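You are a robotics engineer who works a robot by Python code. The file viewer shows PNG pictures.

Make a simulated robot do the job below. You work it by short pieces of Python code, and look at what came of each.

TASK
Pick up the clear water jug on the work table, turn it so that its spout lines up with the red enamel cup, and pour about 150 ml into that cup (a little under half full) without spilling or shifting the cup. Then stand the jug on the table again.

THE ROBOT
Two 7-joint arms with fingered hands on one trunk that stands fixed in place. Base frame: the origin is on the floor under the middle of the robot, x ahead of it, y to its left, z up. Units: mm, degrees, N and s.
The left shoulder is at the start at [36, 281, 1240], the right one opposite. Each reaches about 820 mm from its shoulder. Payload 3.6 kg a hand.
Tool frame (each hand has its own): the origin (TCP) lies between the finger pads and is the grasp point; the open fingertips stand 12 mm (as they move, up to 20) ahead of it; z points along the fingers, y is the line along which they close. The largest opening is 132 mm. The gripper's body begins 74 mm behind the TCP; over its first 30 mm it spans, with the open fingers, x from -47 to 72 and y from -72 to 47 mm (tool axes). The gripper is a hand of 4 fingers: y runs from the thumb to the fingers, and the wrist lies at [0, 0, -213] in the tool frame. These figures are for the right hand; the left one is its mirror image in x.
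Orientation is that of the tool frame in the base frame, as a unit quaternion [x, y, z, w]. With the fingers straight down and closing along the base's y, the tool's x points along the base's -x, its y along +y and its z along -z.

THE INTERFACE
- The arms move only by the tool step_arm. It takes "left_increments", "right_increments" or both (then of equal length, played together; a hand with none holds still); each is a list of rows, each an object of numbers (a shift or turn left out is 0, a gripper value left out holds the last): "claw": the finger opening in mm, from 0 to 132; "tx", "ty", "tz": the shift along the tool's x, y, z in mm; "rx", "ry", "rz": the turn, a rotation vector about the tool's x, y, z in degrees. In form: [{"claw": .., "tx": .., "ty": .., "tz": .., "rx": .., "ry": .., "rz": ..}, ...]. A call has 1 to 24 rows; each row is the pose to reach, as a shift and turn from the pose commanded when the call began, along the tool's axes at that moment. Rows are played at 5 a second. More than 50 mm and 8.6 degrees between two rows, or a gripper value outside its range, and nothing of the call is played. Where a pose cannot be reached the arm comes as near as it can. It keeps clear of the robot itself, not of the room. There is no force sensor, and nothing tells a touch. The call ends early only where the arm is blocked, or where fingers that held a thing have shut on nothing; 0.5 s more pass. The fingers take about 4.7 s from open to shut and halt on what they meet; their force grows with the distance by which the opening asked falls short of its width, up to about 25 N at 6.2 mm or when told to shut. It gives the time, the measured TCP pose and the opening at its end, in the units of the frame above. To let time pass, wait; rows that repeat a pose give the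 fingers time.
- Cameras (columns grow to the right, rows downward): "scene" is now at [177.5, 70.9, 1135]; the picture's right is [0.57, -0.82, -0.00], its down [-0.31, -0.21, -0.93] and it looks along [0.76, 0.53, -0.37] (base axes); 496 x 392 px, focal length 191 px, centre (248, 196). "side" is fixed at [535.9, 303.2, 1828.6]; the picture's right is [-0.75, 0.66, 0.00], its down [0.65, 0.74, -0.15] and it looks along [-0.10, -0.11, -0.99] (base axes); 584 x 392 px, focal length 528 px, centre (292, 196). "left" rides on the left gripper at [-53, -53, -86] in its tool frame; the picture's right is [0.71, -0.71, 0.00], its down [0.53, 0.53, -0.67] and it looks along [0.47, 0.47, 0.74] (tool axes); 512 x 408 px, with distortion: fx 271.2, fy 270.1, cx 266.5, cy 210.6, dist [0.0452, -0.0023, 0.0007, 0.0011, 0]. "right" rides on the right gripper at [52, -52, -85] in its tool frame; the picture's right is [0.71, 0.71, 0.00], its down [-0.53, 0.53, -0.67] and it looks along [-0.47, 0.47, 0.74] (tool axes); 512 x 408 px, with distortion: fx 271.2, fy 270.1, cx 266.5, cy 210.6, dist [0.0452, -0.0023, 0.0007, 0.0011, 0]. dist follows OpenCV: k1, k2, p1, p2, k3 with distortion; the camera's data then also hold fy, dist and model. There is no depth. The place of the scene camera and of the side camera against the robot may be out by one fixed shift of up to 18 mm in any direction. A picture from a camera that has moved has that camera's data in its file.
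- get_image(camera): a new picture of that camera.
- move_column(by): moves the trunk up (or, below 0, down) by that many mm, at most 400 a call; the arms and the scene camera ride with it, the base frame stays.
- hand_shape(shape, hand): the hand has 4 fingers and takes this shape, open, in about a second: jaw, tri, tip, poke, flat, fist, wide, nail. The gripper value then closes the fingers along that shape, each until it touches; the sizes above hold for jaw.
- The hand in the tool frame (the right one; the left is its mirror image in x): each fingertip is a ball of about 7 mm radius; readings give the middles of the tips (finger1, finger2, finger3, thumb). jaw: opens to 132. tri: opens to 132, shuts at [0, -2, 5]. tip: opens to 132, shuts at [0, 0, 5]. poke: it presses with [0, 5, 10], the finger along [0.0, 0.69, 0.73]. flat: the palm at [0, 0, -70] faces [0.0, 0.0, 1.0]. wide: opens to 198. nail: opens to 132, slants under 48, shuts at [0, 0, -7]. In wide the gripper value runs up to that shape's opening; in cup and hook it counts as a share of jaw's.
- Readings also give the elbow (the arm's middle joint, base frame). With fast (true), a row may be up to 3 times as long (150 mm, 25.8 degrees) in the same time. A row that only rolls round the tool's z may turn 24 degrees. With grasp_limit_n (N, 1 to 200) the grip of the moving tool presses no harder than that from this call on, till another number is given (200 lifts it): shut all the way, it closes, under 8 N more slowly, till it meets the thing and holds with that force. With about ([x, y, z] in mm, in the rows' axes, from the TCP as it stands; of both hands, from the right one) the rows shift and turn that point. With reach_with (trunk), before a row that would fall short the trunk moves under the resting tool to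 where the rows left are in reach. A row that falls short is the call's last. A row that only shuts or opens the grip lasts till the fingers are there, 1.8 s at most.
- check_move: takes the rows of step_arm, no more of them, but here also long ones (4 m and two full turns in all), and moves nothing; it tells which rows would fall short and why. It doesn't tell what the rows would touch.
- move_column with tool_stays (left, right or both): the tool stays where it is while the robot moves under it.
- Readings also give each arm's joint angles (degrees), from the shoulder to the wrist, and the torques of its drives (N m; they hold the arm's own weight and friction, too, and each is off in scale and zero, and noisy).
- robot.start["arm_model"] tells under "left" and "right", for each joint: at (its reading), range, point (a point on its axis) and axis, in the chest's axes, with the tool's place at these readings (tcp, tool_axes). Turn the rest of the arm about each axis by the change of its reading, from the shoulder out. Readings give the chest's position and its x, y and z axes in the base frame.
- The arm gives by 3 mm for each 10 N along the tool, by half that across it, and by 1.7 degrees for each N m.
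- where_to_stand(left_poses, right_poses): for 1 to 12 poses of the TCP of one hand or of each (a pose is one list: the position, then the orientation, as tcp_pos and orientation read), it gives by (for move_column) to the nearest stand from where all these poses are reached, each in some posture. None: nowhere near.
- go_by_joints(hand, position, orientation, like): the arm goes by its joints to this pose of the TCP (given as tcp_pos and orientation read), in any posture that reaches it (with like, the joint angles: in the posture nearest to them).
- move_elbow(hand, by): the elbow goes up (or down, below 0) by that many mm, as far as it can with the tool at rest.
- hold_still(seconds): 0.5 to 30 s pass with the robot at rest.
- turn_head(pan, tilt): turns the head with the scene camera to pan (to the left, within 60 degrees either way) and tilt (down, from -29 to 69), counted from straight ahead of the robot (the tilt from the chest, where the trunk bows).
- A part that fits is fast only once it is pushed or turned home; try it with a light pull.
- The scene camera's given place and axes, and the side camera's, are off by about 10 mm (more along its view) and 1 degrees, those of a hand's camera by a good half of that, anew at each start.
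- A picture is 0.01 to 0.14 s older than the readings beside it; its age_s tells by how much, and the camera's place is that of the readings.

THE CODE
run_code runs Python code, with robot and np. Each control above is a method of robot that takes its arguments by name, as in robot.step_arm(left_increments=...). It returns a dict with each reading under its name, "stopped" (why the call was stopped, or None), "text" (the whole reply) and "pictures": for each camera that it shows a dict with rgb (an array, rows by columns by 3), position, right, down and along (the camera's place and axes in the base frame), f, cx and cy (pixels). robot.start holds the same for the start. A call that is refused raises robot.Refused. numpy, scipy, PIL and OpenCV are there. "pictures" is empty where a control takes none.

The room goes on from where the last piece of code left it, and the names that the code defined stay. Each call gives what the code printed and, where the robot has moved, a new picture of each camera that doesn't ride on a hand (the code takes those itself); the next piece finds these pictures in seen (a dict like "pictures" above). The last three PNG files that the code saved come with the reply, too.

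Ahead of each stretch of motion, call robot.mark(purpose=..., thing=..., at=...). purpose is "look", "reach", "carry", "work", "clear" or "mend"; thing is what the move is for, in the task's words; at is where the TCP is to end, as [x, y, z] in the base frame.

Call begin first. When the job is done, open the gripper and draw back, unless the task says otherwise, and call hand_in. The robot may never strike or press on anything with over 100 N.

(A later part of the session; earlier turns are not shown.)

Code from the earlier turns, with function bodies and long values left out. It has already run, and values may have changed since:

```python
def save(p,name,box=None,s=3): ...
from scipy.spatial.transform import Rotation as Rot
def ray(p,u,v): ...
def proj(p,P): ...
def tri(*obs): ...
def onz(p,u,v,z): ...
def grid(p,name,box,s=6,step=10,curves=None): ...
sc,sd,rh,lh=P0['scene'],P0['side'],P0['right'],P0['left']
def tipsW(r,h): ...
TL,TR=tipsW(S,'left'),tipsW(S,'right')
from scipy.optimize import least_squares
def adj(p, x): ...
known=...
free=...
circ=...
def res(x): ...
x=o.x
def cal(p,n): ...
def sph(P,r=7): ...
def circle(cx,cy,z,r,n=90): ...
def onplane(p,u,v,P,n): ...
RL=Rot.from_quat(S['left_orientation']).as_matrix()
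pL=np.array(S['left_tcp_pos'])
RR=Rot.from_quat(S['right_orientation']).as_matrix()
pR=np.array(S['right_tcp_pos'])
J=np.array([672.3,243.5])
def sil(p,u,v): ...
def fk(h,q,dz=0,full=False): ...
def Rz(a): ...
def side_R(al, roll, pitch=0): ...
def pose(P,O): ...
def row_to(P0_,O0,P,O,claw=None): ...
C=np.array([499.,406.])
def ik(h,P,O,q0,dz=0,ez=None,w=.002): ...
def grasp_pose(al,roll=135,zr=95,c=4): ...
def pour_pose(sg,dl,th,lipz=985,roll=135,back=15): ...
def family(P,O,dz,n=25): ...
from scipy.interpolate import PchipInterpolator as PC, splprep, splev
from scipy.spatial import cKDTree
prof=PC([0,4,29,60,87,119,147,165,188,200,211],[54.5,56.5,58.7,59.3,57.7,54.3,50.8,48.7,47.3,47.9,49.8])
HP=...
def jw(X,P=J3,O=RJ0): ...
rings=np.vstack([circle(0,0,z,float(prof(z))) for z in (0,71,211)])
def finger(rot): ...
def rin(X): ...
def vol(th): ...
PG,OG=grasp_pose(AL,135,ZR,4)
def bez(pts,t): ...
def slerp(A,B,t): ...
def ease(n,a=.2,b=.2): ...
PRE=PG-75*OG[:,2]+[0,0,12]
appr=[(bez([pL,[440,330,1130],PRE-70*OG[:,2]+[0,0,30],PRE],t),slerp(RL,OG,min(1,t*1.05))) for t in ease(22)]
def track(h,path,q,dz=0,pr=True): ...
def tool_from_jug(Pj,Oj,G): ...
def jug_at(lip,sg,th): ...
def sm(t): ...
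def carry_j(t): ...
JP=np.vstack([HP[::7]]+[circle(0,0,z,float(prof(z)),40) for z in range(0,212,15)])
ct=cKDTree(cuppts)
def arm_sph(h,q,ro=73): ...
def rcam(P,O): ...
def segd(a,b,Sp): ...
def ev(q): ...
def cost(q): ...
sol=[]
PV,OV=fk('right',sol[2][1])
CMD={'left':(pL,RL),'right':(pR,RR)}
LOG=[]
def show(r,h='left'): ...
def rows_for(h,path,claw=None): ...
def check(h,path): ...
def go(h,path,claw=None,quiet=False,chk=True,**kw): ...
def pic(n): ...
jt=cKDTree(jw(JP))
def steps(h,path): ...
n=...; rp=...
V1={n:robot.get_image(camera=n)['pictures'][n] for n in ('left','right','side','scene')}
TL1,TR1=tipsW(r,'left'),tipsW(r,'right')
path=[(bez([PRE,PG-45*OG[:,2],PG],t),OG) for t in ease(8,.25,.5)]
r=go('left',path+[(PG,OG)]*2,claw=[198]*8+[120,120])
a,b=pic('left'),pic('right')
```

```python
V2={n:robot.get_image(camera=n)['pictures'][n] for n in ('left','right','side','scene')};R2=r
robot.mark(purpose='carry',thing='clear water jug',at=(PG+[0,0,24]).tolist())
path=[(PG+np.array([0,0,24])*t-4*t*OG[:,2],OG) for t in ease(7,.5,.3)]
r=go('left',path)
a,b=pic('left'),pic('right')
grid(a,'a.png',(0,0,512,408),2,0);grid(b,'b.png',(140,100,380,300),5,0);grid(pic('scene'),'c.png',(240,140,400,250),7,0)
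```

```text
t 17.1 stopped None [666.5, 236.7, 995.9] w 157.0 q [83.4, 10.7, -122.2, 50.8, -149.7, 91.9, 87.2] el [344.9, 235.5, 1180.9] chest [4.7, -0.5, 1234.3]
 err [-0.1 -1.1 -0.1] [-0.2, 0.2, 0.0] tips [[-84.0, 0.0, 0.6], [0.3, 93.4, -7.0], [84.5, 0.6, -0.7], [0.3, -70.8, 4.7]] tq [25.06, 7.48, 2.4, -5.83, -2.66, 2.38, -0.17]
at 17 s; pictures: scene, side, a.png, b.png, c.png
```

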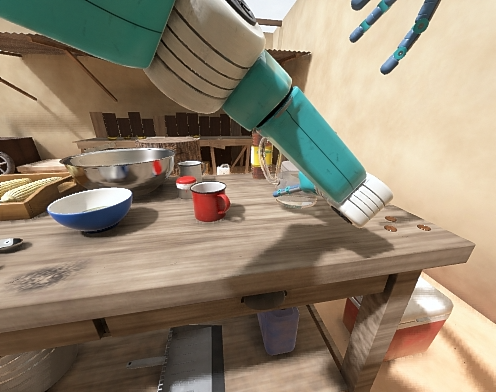

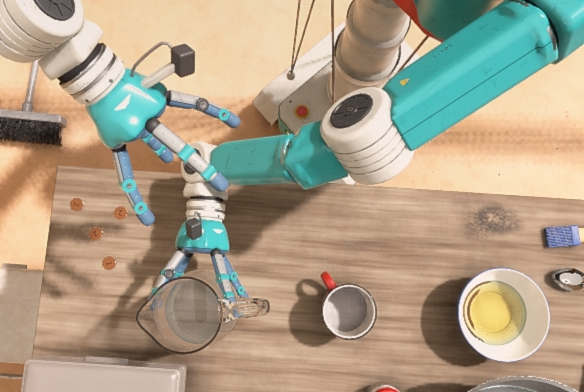

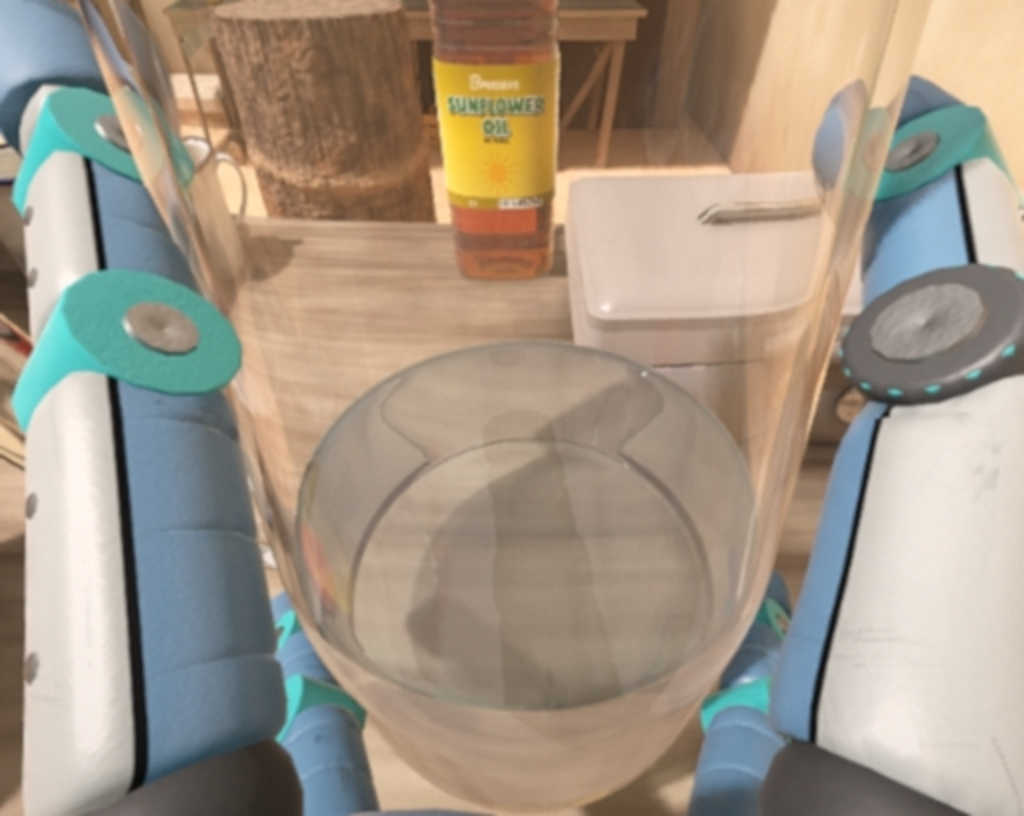

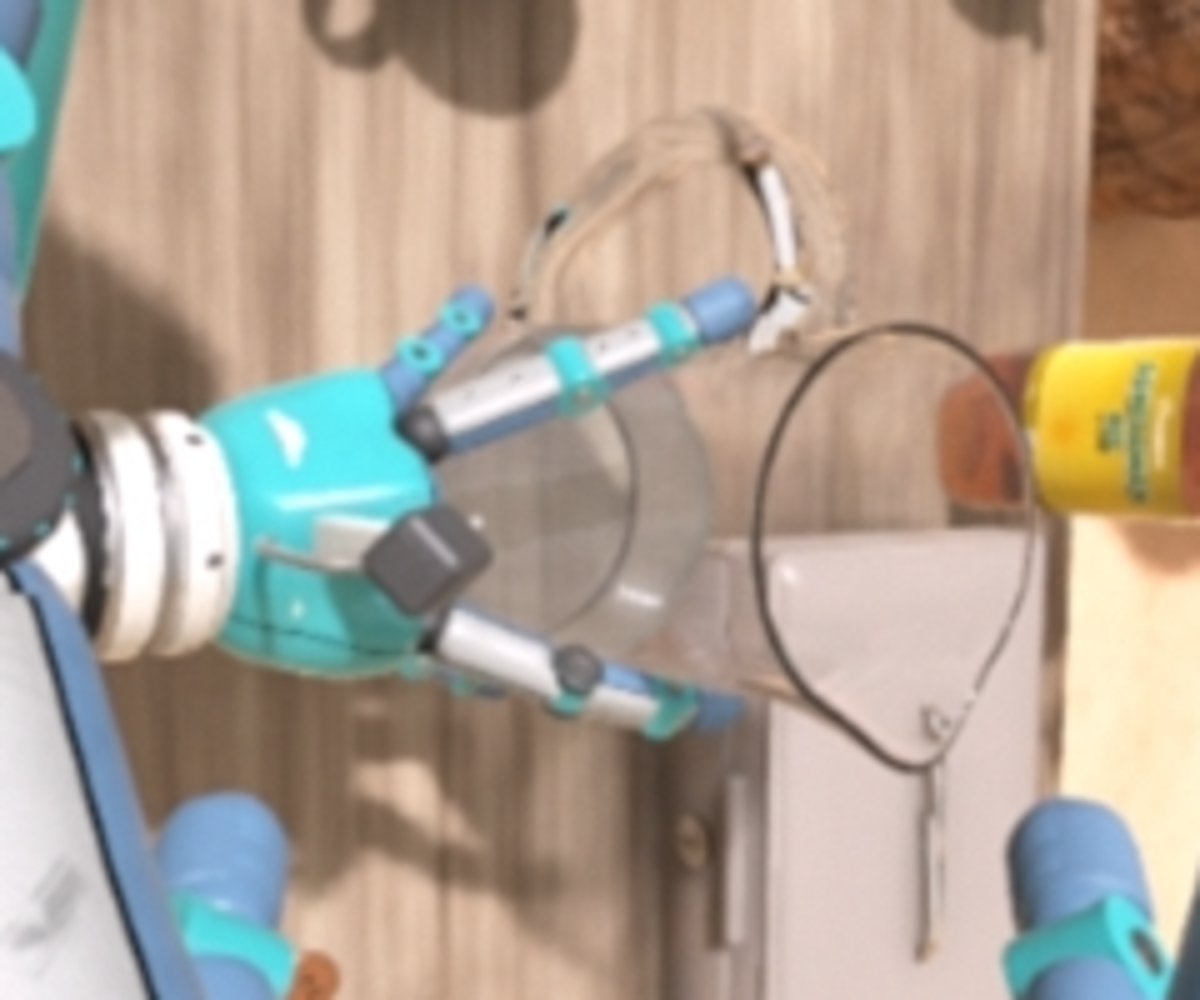

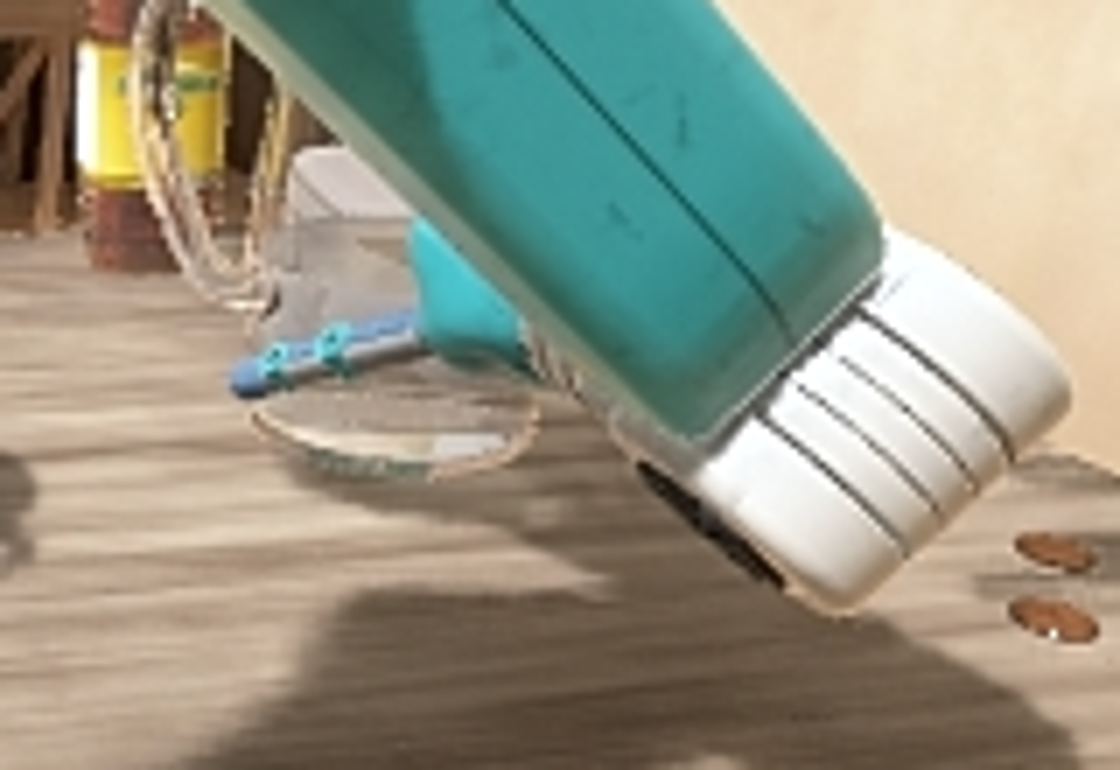

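```python
V3={n:robot.get_image(camera=n)['pictures'][n] for n in ('left','right','side','scene')};R3=r
T3=tipsW(r,'left')
grid(cal(V3['side'],'side'),'a.png',(120,215,290,360),8,0,[sph(t)[:60] for t in T3])
grid(cal(V1['right'],'right'),'b.png',(190,0,340,140),8,10)
grid(cal(V1['left'],'left'),'c.png',(140,0,400,310),4,10)
```

```text
at 17 s; pictures: a.png, b.png, c.png
```

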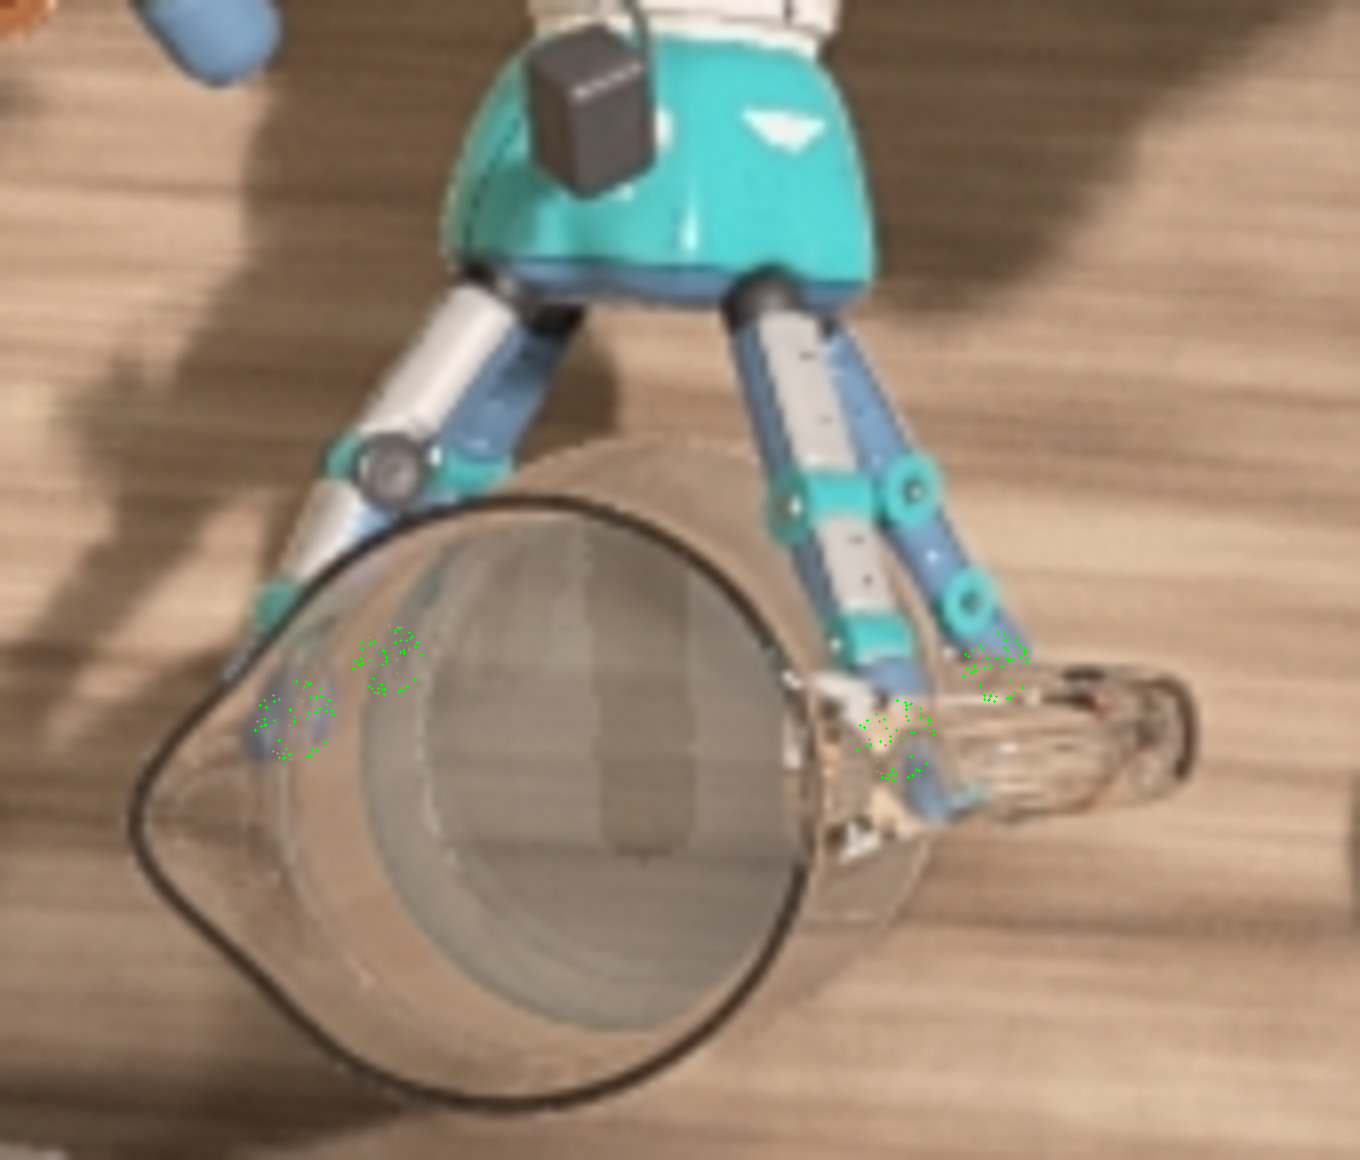

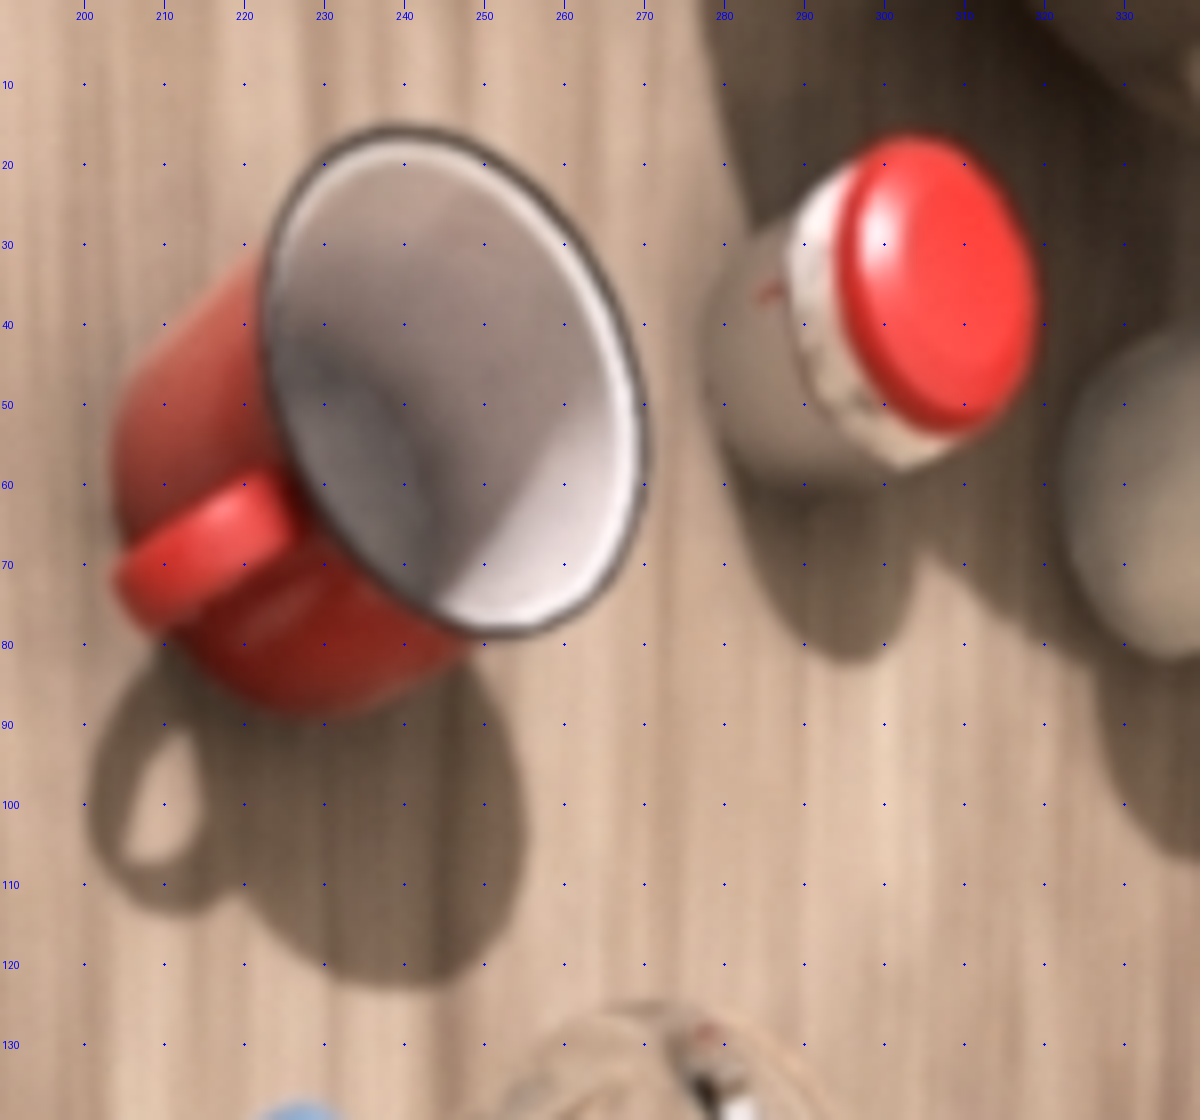

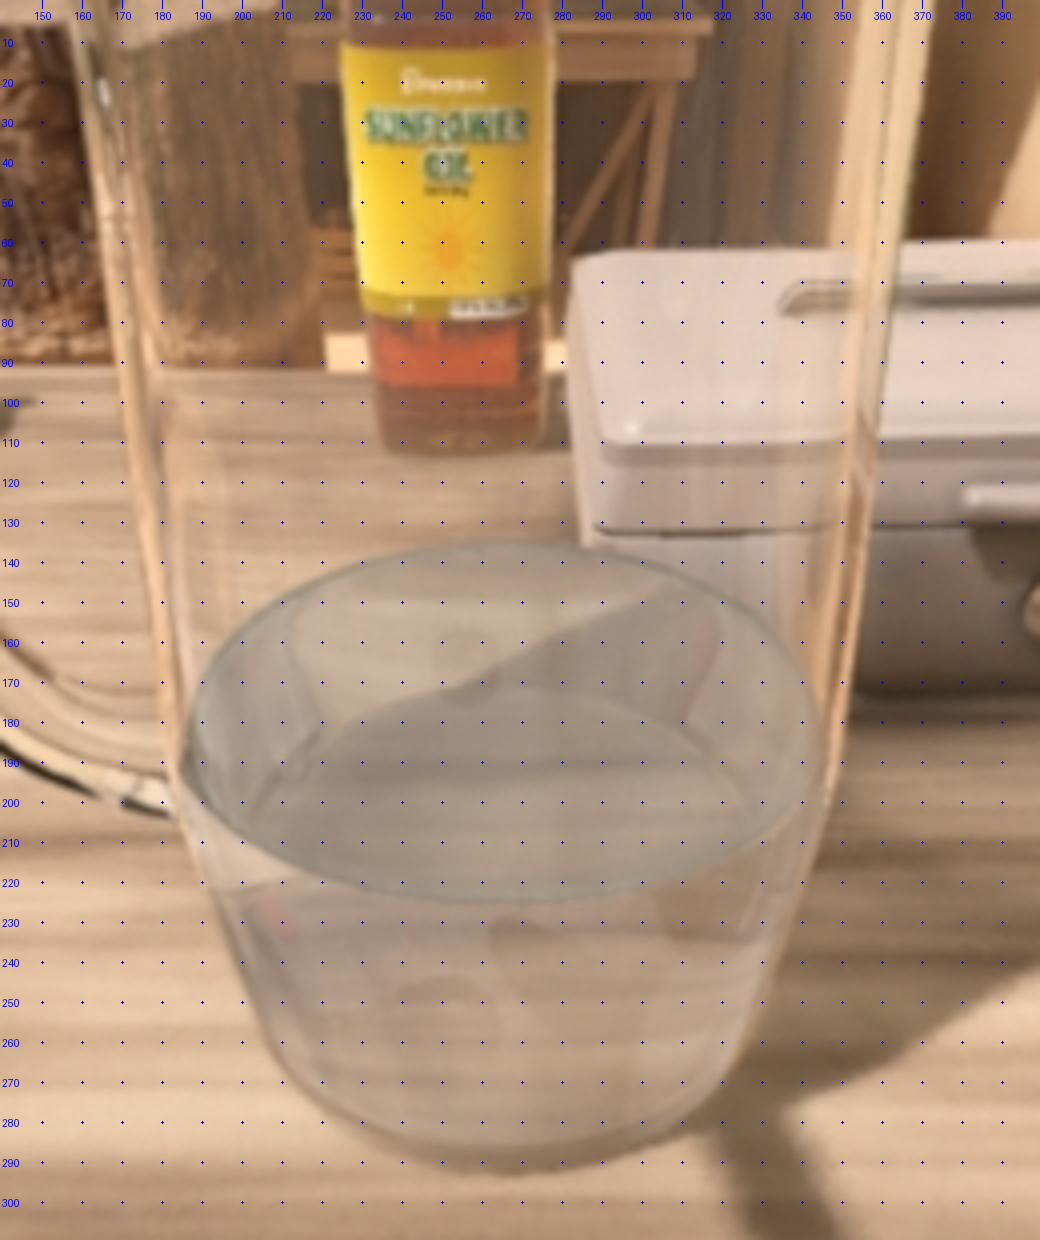

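```python
from scipy.ndimage import map_coordinates, gaussian_filter
def ridge(p,curve,w=3.,off=(0,0),thr=8):
    I=p['rgb'].astype(float)[...,0];q=proj(p,curve)+off;t=np.gradient(q,axis=0);t/=np.linalg.norm(t,axis=1)[:,None]+1e-9;n=np.c_[-t[:,1],t[:,0]]
    s=np.arange(-w,w+.01,.1);out=[]
    for a,b in zip(q,n):
        f=lambda s:map_coordinates(I,(a+s[:,None]*b)[:,::-1].T,order=3,mode='nearest',prefilter=False)
        c=f(s);sc_=np.minimum(f(s-2),f(s+2))-c;m=.5*(f(s-1.3)+f(s+1.3))-c;k=np.argmax(m+sc_)
        if sc_[k]>thr and 0<k<len(s)-1: out.append(a+s[k]*b)
    return np.array(out).reshape(-1,2)
def cdist(p,curve,pts):
    q=proj(p,curve);k=cKDTree(q).query(pts)[1];t=np.gradient(q,axis=0)[k];t/=np.linalg.norm(t,axis=1)[:,None]
    d=pts-q[k];return d[:,0]*t[:,1]-d[:,1]*t[:,0]
def rim_model(r0=48.7,ex=13,wd=24,H=211,n=400):
    a=np.linspace(-np.pi,np.pi,n);r=r0+ex*np.exp(-np.abs(a/np.radians(wd))**1.6);return np.c_[r*np.cos(a),r*np.sin(a),H+0*a]
views=[('scene',sc),('side',sd),('right',rh),('left',lh),('right',V1['right']),('left',V1['left']),('side',V1['side'])]
cv=[cal(p,n) for n,p in views]
obsC={i:ridge(cv[i],circle(*C,957,42.7,60),3,off) for i,off in ((0,(0,0)),(6,(0,0)),(4,(-1,-3.5)))}
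obsJ={i:ridge(cv[i],jw(rim_model(n=70)),3,off) for i,off in ((6,(0,0)),(2,(0,0)),(4,(0,-2)))}
print({k:len(v) for k,v in obsC.items()},{k:len(v) for k,v in obsJ.items()})
obsW={5:np.array([(265,134),(240,136.5),(210,148),(193,166),(186,185),(193,201),(210,213.5),(240,223),(266,225.3),(300,221.5),(325,212),(340,198),(344.5,185),(338,167),(320,148.5),(300,139.3)]),1:np.array([(u,v) for c,u,v in circ['water'] if c==1]),2:np.array([(u,v) for c,u,v in circ['water'] if c==2]),0:np.array([(u,v) for c,u,v in circ['water'] if c==0])}
known2=known+[(4,TL1[0],227.5,145),(4,TL1[3],228,269),(2,TR[2],184.5,270.5),(3,TL[2],362,273)]
def res2(x):
    cs=[adj(p,x[6*['scene','side','right','left'].index(n):][:6]+np.r_[0,0,0,x[24+3*i:27+3*i]*(n!='side')]) for i,(n,p) in enumerate(views)];r=list(x[24:45]/.12)
    for i in range(4):
        sp,sa=(15,1) if i<2 else (np.array([3,3,2]),.5)
        r+=list((x[6*i:6*i+3]-([0,0,-20] if i==2 else 0))/sp)+list(x[6*i+3:6*i+6]/sa)
    for c,X,u,v in known2: r+=list((proj(cs[c],X)[0]-[u,v])/(2.5 if c in(2,3) else 1.5))
    k=45
    for f in free[:5]:
        for c,u,v in f: r+=list((proj(cs[c],x[k:k+3])[0]-[u,v])/.4)
        k+=3
    zs=x[45:60].reshape(5,3)[:,2]+np.array([0,0,0,0,2]);r+=list((zs-zs.mean())/.7)
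    for i,o in obsC.items(): r+=list(cdist(cs[i],circle(*x[60:64],300),o)/.9)
    for i,o in obsJ.items(): r+=list(cdist(cs[i],jw(rim_model(*x[68:71],0),x[64:67],Rz(x[67])),o)/.9)
    for i,o in obsW.items(): r+=list(cdist(cs[i],circle(x[64],x[65],x[71],x[72],300),o)/.9)
    return np.array(r)
x0=np.r_[x[:24],np.zeros(21),x[24:39],499,406,957,42.7,J,1091,-37.2,48.7,13,24,951,55]
o=least_squares(res2,x0,loss='soft_l1',max_nfev=40);y=o.x
print(o.cost,len(o.fun),y[:24].reshape(4,6),y[24:45].round(2).tolist(),y[45:60].reshape(5,3),y[60:64],y[64:71],y[71:],sep='\n')
```

```text
{0: 60, 6: 41, 4: 55} {6: 70, 2: 66, 4: 67}
52.313348570599636
495
[[  8.5  16.8   9.   -0.1   0.   -0.4]
 [ -0.8  -3.3   3.1   0.1   0.4   0.1]
 [  0.4  -3.2 -17.8  -0.2  -0.2  -0.2]
 [ -0.8  -0.9  -0.1  -0.1   0.   -0.5]]
[-0.0, 0.0, -0.01, -0.0, 0.0, -0.0, 0.09, 0.01, -0.03, -0.02, 0.03, -0.0, -0.12, -0.02, 0.02, 0.01, -0.03, -0.02, -0.0, -0.0, -0.0]
[[ 759.    72.1  882.7]
 [ 687.9   15.8  882.8]
 [ 744.4   15.8  882.8]
 [ 737.2  -48.2  883.1]
 [ 720.1 -128.2  880.9]]
[499.2 406.4 957.6  43.7]
[ 672.2  244.4 1091.   -37.5   48.9   13.7   19.5]
[951.1  56. ]
at 17 s; pictures: none, as the robot has not moved
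```

```python
CAL=dict(zip(['scene','side','right','left'],y[:24].reshape(4,6)))
C=y[60:62].copy();CZ,CR=y[62],y[63];J=y[64:66].copy();TZ=881.;J3=np.r_[J,TZ];RJ0=Rz(y[67]);H=y[66]-TZ;RP=y[68:71].copy()
RIM=rim_model(*RP,H);RIMs=rim_model(*RP,H,70);LIP=np.array([RP[0]+RP[1],0,H])
l1=cal(V1['left'],'left');r1=cal(V1['right'],'right');s0=cal(sc,'scene');r0=cal(rh,'right')
silo=[(l1,*uv) for uv in [(157.5,10),(162,45),(167,85),(172.5,125),(178,165),(182.5,198),(190,220),(199,245),(206,263),(372.5,5),(368,40),(363,80),(358,120),(354,160),(349,195),(341,220),(332,245),(326,263),(267,293),(220,279),(312,280)]]+[(s0,*uv) for uv in ((282,131),(282.3,137),(280,152),(278,164),(276,175),(274.7,185),(274.3,196),(320.3,140),(319.5,150),(319.6,160),(319.8,170),(319.3,182),(318.5,191),(316.8,201))]
kz=np.array([0,10,30,60,90,120,150,170,190,210]);k0=prof(kz);rays=[ray(*o) for o in silo]
def f(k):
    pr=PC(kz,k);zz=np.arange(2,210.);r=[]
    for o,d in rays:
        X=o+d*((zz+TZ-o[2])/d[2])[:,None];X=X if abs(d[2])>.25 else o+d*np.arange(100,700.)[:,None]
        r.append((np.hypot(*(X[:,:2]-J).T)-pr(np.clip(X[:,2]-TZ,0,210))).min())
    return np.r_[r,.3*(k-k0)]
o=least_squares(f,k0);print(k0,o.x,o.fun);prof=PC(kz,o.x)
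def silc(p,u,v):
    o,d=ray(p,u,v);t=((C-o[:2])@d[:2])/(d[:2]@d[:2]);X=o+t*d;return round(np.linalg.norm(X[:2]-C),1),round(X[2]-TZ)
print([silc(r1,*uv) for uv in ((220,32.8),(213,39.5),(207,45.5),(246,82),(239,85.8),(233,88.3))],[silc(s0,*uv) for uv in ((192.5,194),(193.7,204),(194.7,214),(224.7,191))])
rings=np.vstack([circle(0,0,z,float(prof(z))) for z in (0,70)]+[RIMs])
def meas(r,h='left'): return np.array(r[h+'_tcp_pos']),Rot.from_quat(r[h+'_orientation']).as_matrix()
P2,O2=meas(R2);G=(RJ0.T@(P2-J3),RJ0.T@O2);print('G at closing',G[0])
def jug_from_tool(P,O,G): Oj=O@G[1].T;return P-Oj@G[0],Oj
def lock(p):
    # re-aim a hand camera picture on the cup's rim
    o=ridge(p,circle(*C,CZ,CR,80),2.5)
    if len(o)<25:return p
    s=least_squares(lambda v:np.r_[cdist(adj(p,np.r_[0,0,0,v]),circle(*C,CZ,CR,300),o)/.4,v/.2],np.zeros(3),loss='soft_l1');return adj(p,np.r_[0,0,0,s.x])
def fit_jug(r,ps,G,sp=2.,sa=2.):
    Pj,Oj=jug_from_tool(*meas(r),G);c=np.array([0,0,90.]);v=np.zeros(6)
    def ps_(v):
        O=Oj@Rot.from_rotvec(np.radians(v[3:])).as_matrix();return Pj+Oj@(c+v[:3])-O@c,O
    for w in (5,3,2):
        ob=[ridge(p,jw(RIMs,*ps_(v)),w) for p in ps]
        s=least_squares(lambda v:np.r_[np.concatenate([cdist(p,jw(RIM,*ps_(v)),o)/.7 for p,o in zip(ps,ob) if len(o)]),v[:3]/sp,v[3:]/sa],v,loss='soft_l1',max_nfev=30);v=s.x
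    Pn,On=ps_(v);P,O=meas(r)
    print('delta',v,'n',[len(o) for o in ob],'rms',round(s.fun[:-6].std()*.7,2),'lip',Pn+On@LIP,'base',Pn,'axis',On[:,2].round(3).tolist(),'tilt',round(np.degrees(np.arccos(On[2,2])),2),'side lean',round(np.degrees(np.arcsin(On[2,1])),2))
    return (Pn,On),(On.T@(P-Pn),On.T@O)
ps=[cal(V3['side'],'side'),lock(cal(V3['right'],'right'))]
fit_jug(R2,[cal(V2['side'],'side'),lock(cal(V2['right'],'right'))],G)
jp,G3=fit_jug(R3,ps,G);print(G3[0])
grid(ps[1],'a.png',(140,0,380,300),4,0,[jw(rings,*jp),jw(HP[::19],*jp),circle(*C,CZ,CR)])
grid(cal(V3['left'],'left'),'b.png',(0,0,512,408),2,0,[jw(rings,*jp)])
```

```text
[54.5 57.4 58.7 59.3 57.5 54.2 50.4 48.3 47.3 49.6] [57.2 57.2 58.7 59.8 57.5 54.1 50.6 48.  46.5 49.5] [ 0.7  0.4  0.4  0.1 -0.2  0.3 -0.4 -0.4 -0.9  0.3 -0.  -0.  -0.   0.5  0.7  0.2  0.2  0.3  0.1 -0.4  1.2 -0.   0.3  0.  -0.6 -0.6 -1.2 -0.9 -0.4
 -1.1 -0.6  0.5  0.3  0.3  1.1  0.8 -0.  -0.   0.1  0.  -0.   0.1 -0.1 -0.2 -0. ]
[(np.float64(41.1), 43), (np.float64(41.2), 17), (np.float64(41.0), -7), (np.float64(39.0), 37), (np.float64(39.0), 13), (np.float64(37.8), -9)] [(np.float64(40.5), 61), (np.float64(40.3), 34), (np.float64(40.5), 5), (np.float64(39.6), 63)]
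G at closing [ 0.8 -8.2 90.1]
delta [-0.7  0.6 -0.   0.2  0.2  0.3] n [70, 66] rms 0.3 lip [ 721.8  206.7 1090.8] base [671.9 245.8 881. ] axis [0.001, -0.006, 1.0] tilt 0.34 side lean 0.25
delta [-0.4  3.1 -3.9  0.4  0.3 -0.2] n [67, 62] rms 0.32 lip [ 721.6  208.7 1112.1] base [672.7 245.9 901.7] axis [-0.003, 0.005, 1.0] tilt 0.32 side lean -0.1
[  1.2 -11.2  94.1]
at 17 s; pictures: a.png, b.png
```

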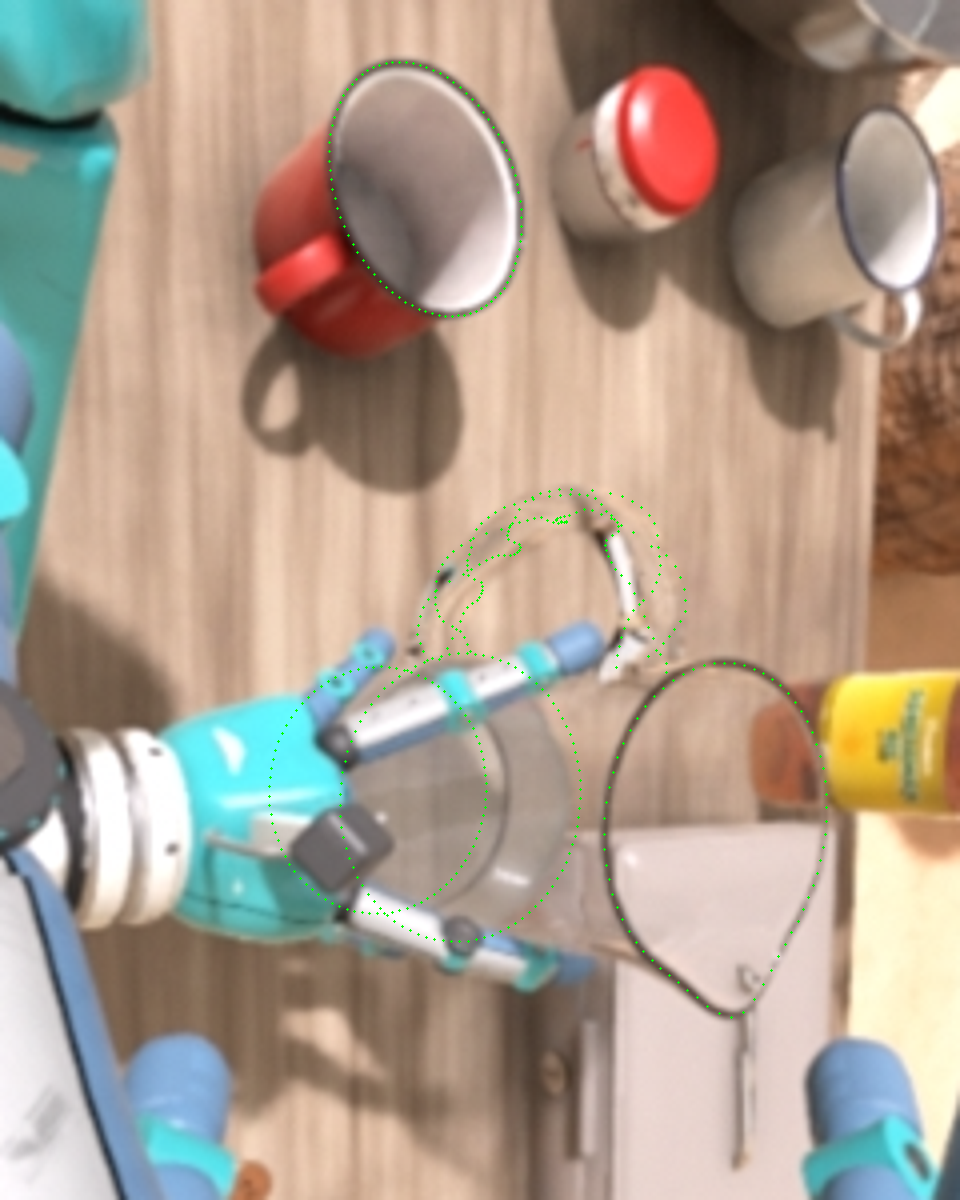

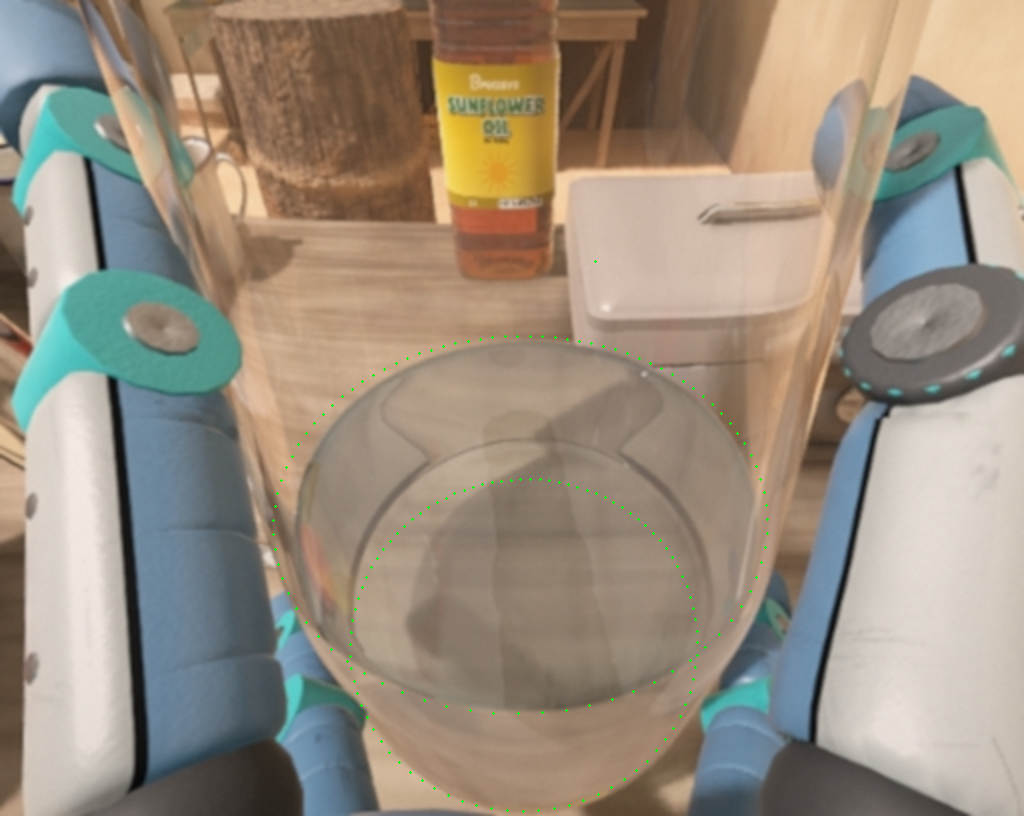

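```python
def snap(): return {n:robot.get_image(camera=n)['pictures'][n] for n in ('left','right','side','scene')}
r=robot.hold_still(seconds=2);show(r);V4=snap();R4=r
jp,G4=fit_jug(r,[cal(V4['side'],'side'),lock(cal(V4['right'],'right'))],G3)
def diff(a,b,name,s=2,g=4):
    A=gaussian_filter(a['rgb'].astype(float),(.7,.7,0));B=gaussian_filter(b['rgb'].astype(float),(.7,.7,0))
    save(np.clip(128+g*(B-A),0,255).astype(np.uint8),name,s=s)
diff(V3['left'],V4['left'],'a.png')
```

```text
t 19.1 stopped None [666.3, 237.2, 995.2] w 158.1 q [83.3, 10.5, -122.4, 50.5, -149.8, 91.9, 87.1] el [345.4, 237.2, 1181.0] chest [4.8, -0.5, 1234.3]
 err [-0.3 -0.6 -0.8] [0.16, 0.25, -0.29] tips [[-84.0, 0.0, 0.6], [0.3, 93.4, -7.0], [86.0, 0.1, -2.6], [-0.3, -70.9, 6.1]] tq [25.26, 7.47, 2.38, -5.72, -2.68, 2.47, -0.16]
delta [ 0.1 -0.1 -0.4  0.  -0.   0.3] n [68, 66] rms 0.33 lip [ 721.5  208.3 1110.9] base [672.5 246.9 900.7] axis [-0.003, -0.002, 1.0] tilt 0.18 side lean 0.17
at 19 s; pictures: scene, side, a.png
```

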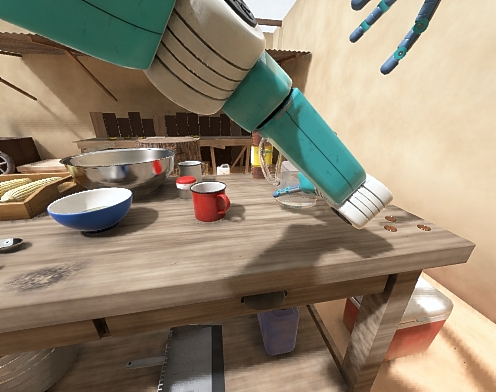

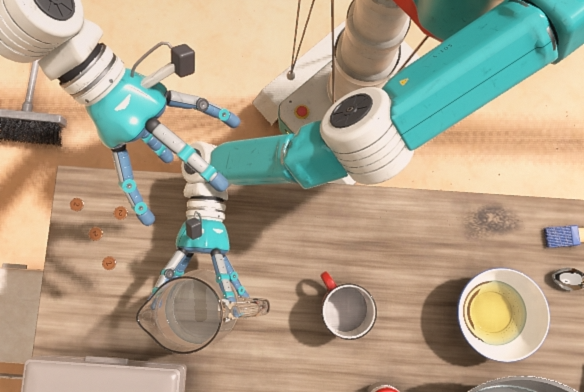

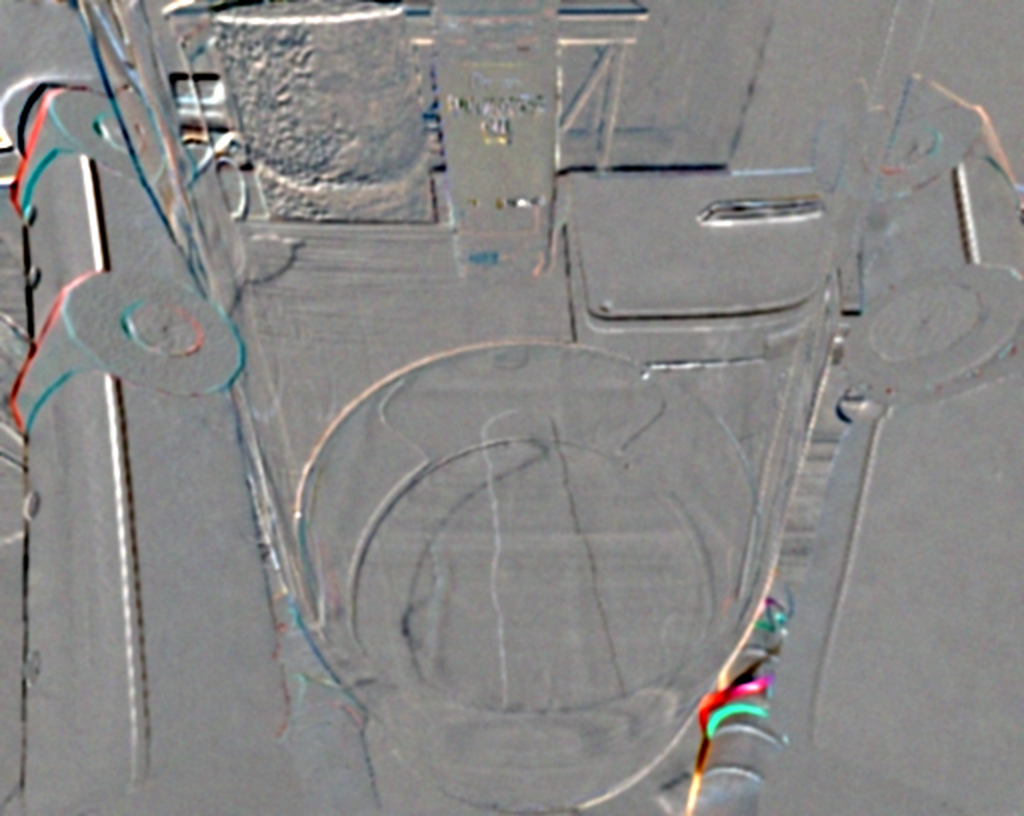

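```python
r=robot.hold_still(seconds=2.5);show(r);V5=snap();R5=r
jp,G5=fit_jug(r,[cal(V5['side'],'side'),lock(cal(V5['right'],'right'))],G4)
diff(V4['left'],V5['left'],'a.png')
```

```text
t 21.6 stopped None [666.3, 237.2, 995.2] w 167.1 q [83.3, 10.6, -122.4, 50.6, -149.8, 91.9, 87.1] el [345.4, 237.2, 1181.0] chest [4.8, -0.5, 1234.3]
 err [-0.3 -0.6 -0.8] [0.16, 0.25, -0.29] tips [[-84.0, 0.0, 0.6], [-0.2, 91.8, -6.5], [89.2, 0.0, -2.8], [-1.0, -70.5, 5.5]] tq [25.39, 7.66, 2.32, -5.73, -2.67, 2.44, -0.15]
delta [ 0.2  0.6  0.   0.6 -0.2  0.2] n [69, 64] rms 0.33 lip [ 721.1  208.1 1111.1] base [673.9 247.7 900.8] axis [-0.012, -0.007, 1.0] tilt 0.78 side lean 0.73
at 22 s; pictures: scene, side, a.png
```

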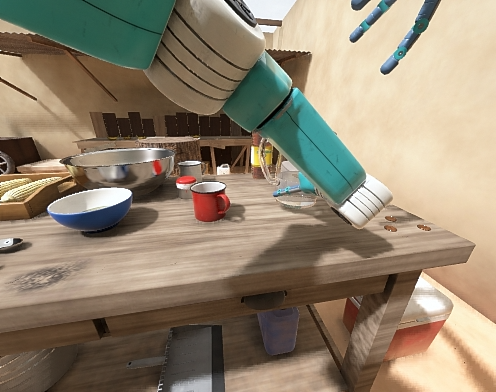

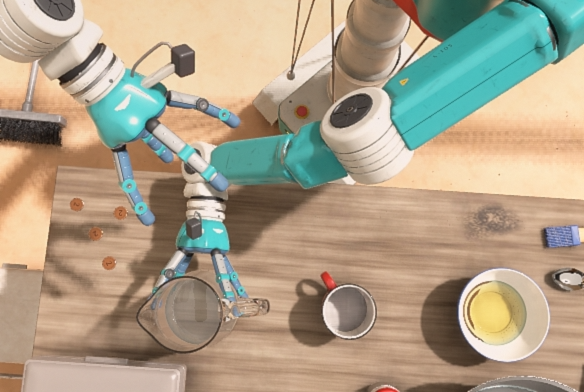

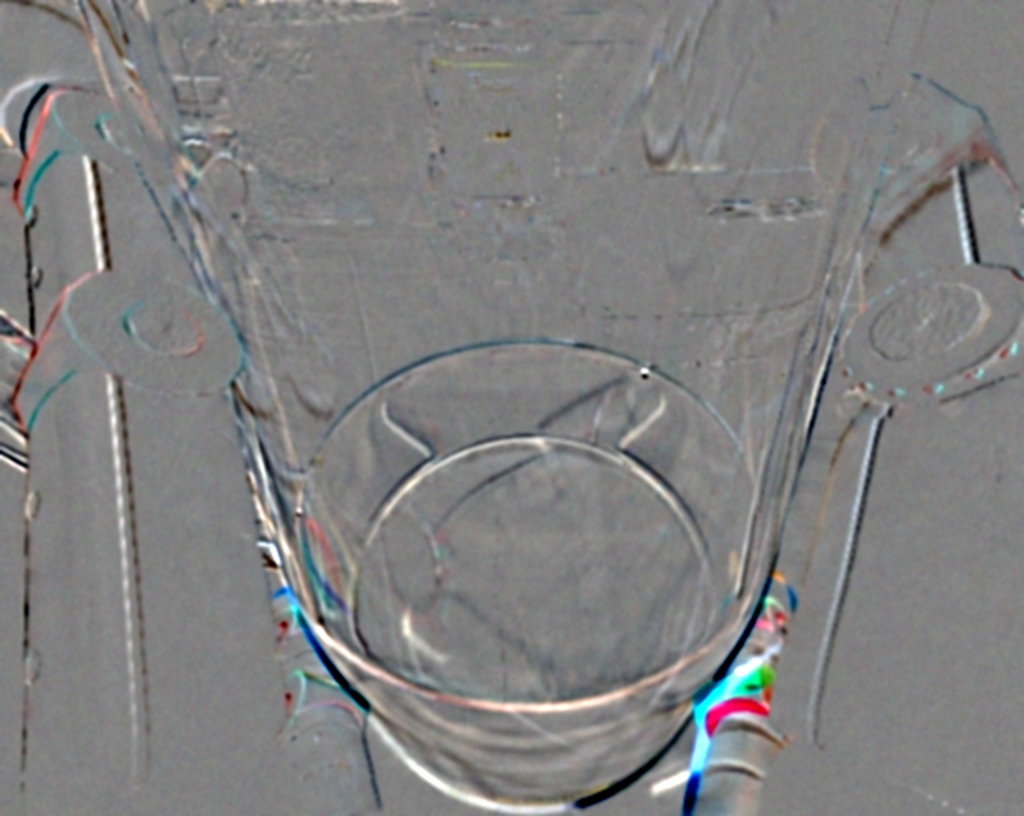

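```python
VS=[]
for i in range(3):
    r=robot.hold_still(seconds=1.2);V=snap();VS.append((r,V))
    print(r['time'],r['left_width'],r['left_fingertips'])
    jp,Gx=fit_jug(r,[cal(V['side'],'side'),lock(cal(V['right'],'right'))],G5)
    if abs(jp[1][2,1])>np.radians(1.8):break
diff(V5['left'],VS[0][1]['left'],'a.png');diff(VS[0][1]['left'],VS[-1][1]['left'],'b.png');save(VS[-1][1]['left'],'c.png',s=2)
```

```text
22.8 167.0 [[-84.0, 0.0, 0.6], [0.4, 93.3, -5.4], [89.2, 0.0, -2.8], [0.6, -69.2, 6.5]]
delta [-0.   0.2  0.2  0.2 -0.   0.1] n [69, 64] rms 0.33 lip [ 721.1  208.1 1111.3] base [674.2 248.  901. ] axis [-0.014, -0.01, 1.0] tilt 0.96 side lean 0.91
24.0 166.6 [[-85.5, 0.3, 0.1], [0.4, 93.3, -5.4], [87.1, 0.3, -2.1], [0.6, -69.2, 6.5]]
delta [-0.7  0.4 -0.   0.3  0.3  0.3] n [68, 65] rms 0.3 lip [ 721.1  208.2 1110.8] base [673.5 249.1 900.8] axis [-0.011, -0.015, 1.0] tilt 1.08 side lean 1.08
25.2 165.3 [[-85.5, 0.3, 0.1], [-0.1, 92.1, -6.3], [86.5, 0.2, -0.8], [-0.6, -69.6, 6.1]]
delta [-1.3  0.6 -0.   0.6  0.6  0.2] n [70, 65] rms 0.28 lip [ 720.9  207.7 1110.4] base [673.  250.2 900.8] axis [-0.009, -0.023, 1.0] tilt 1.39 side lean 1.34
at 25 s; pictures: scene, side, a.png, b.png, c.png
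```

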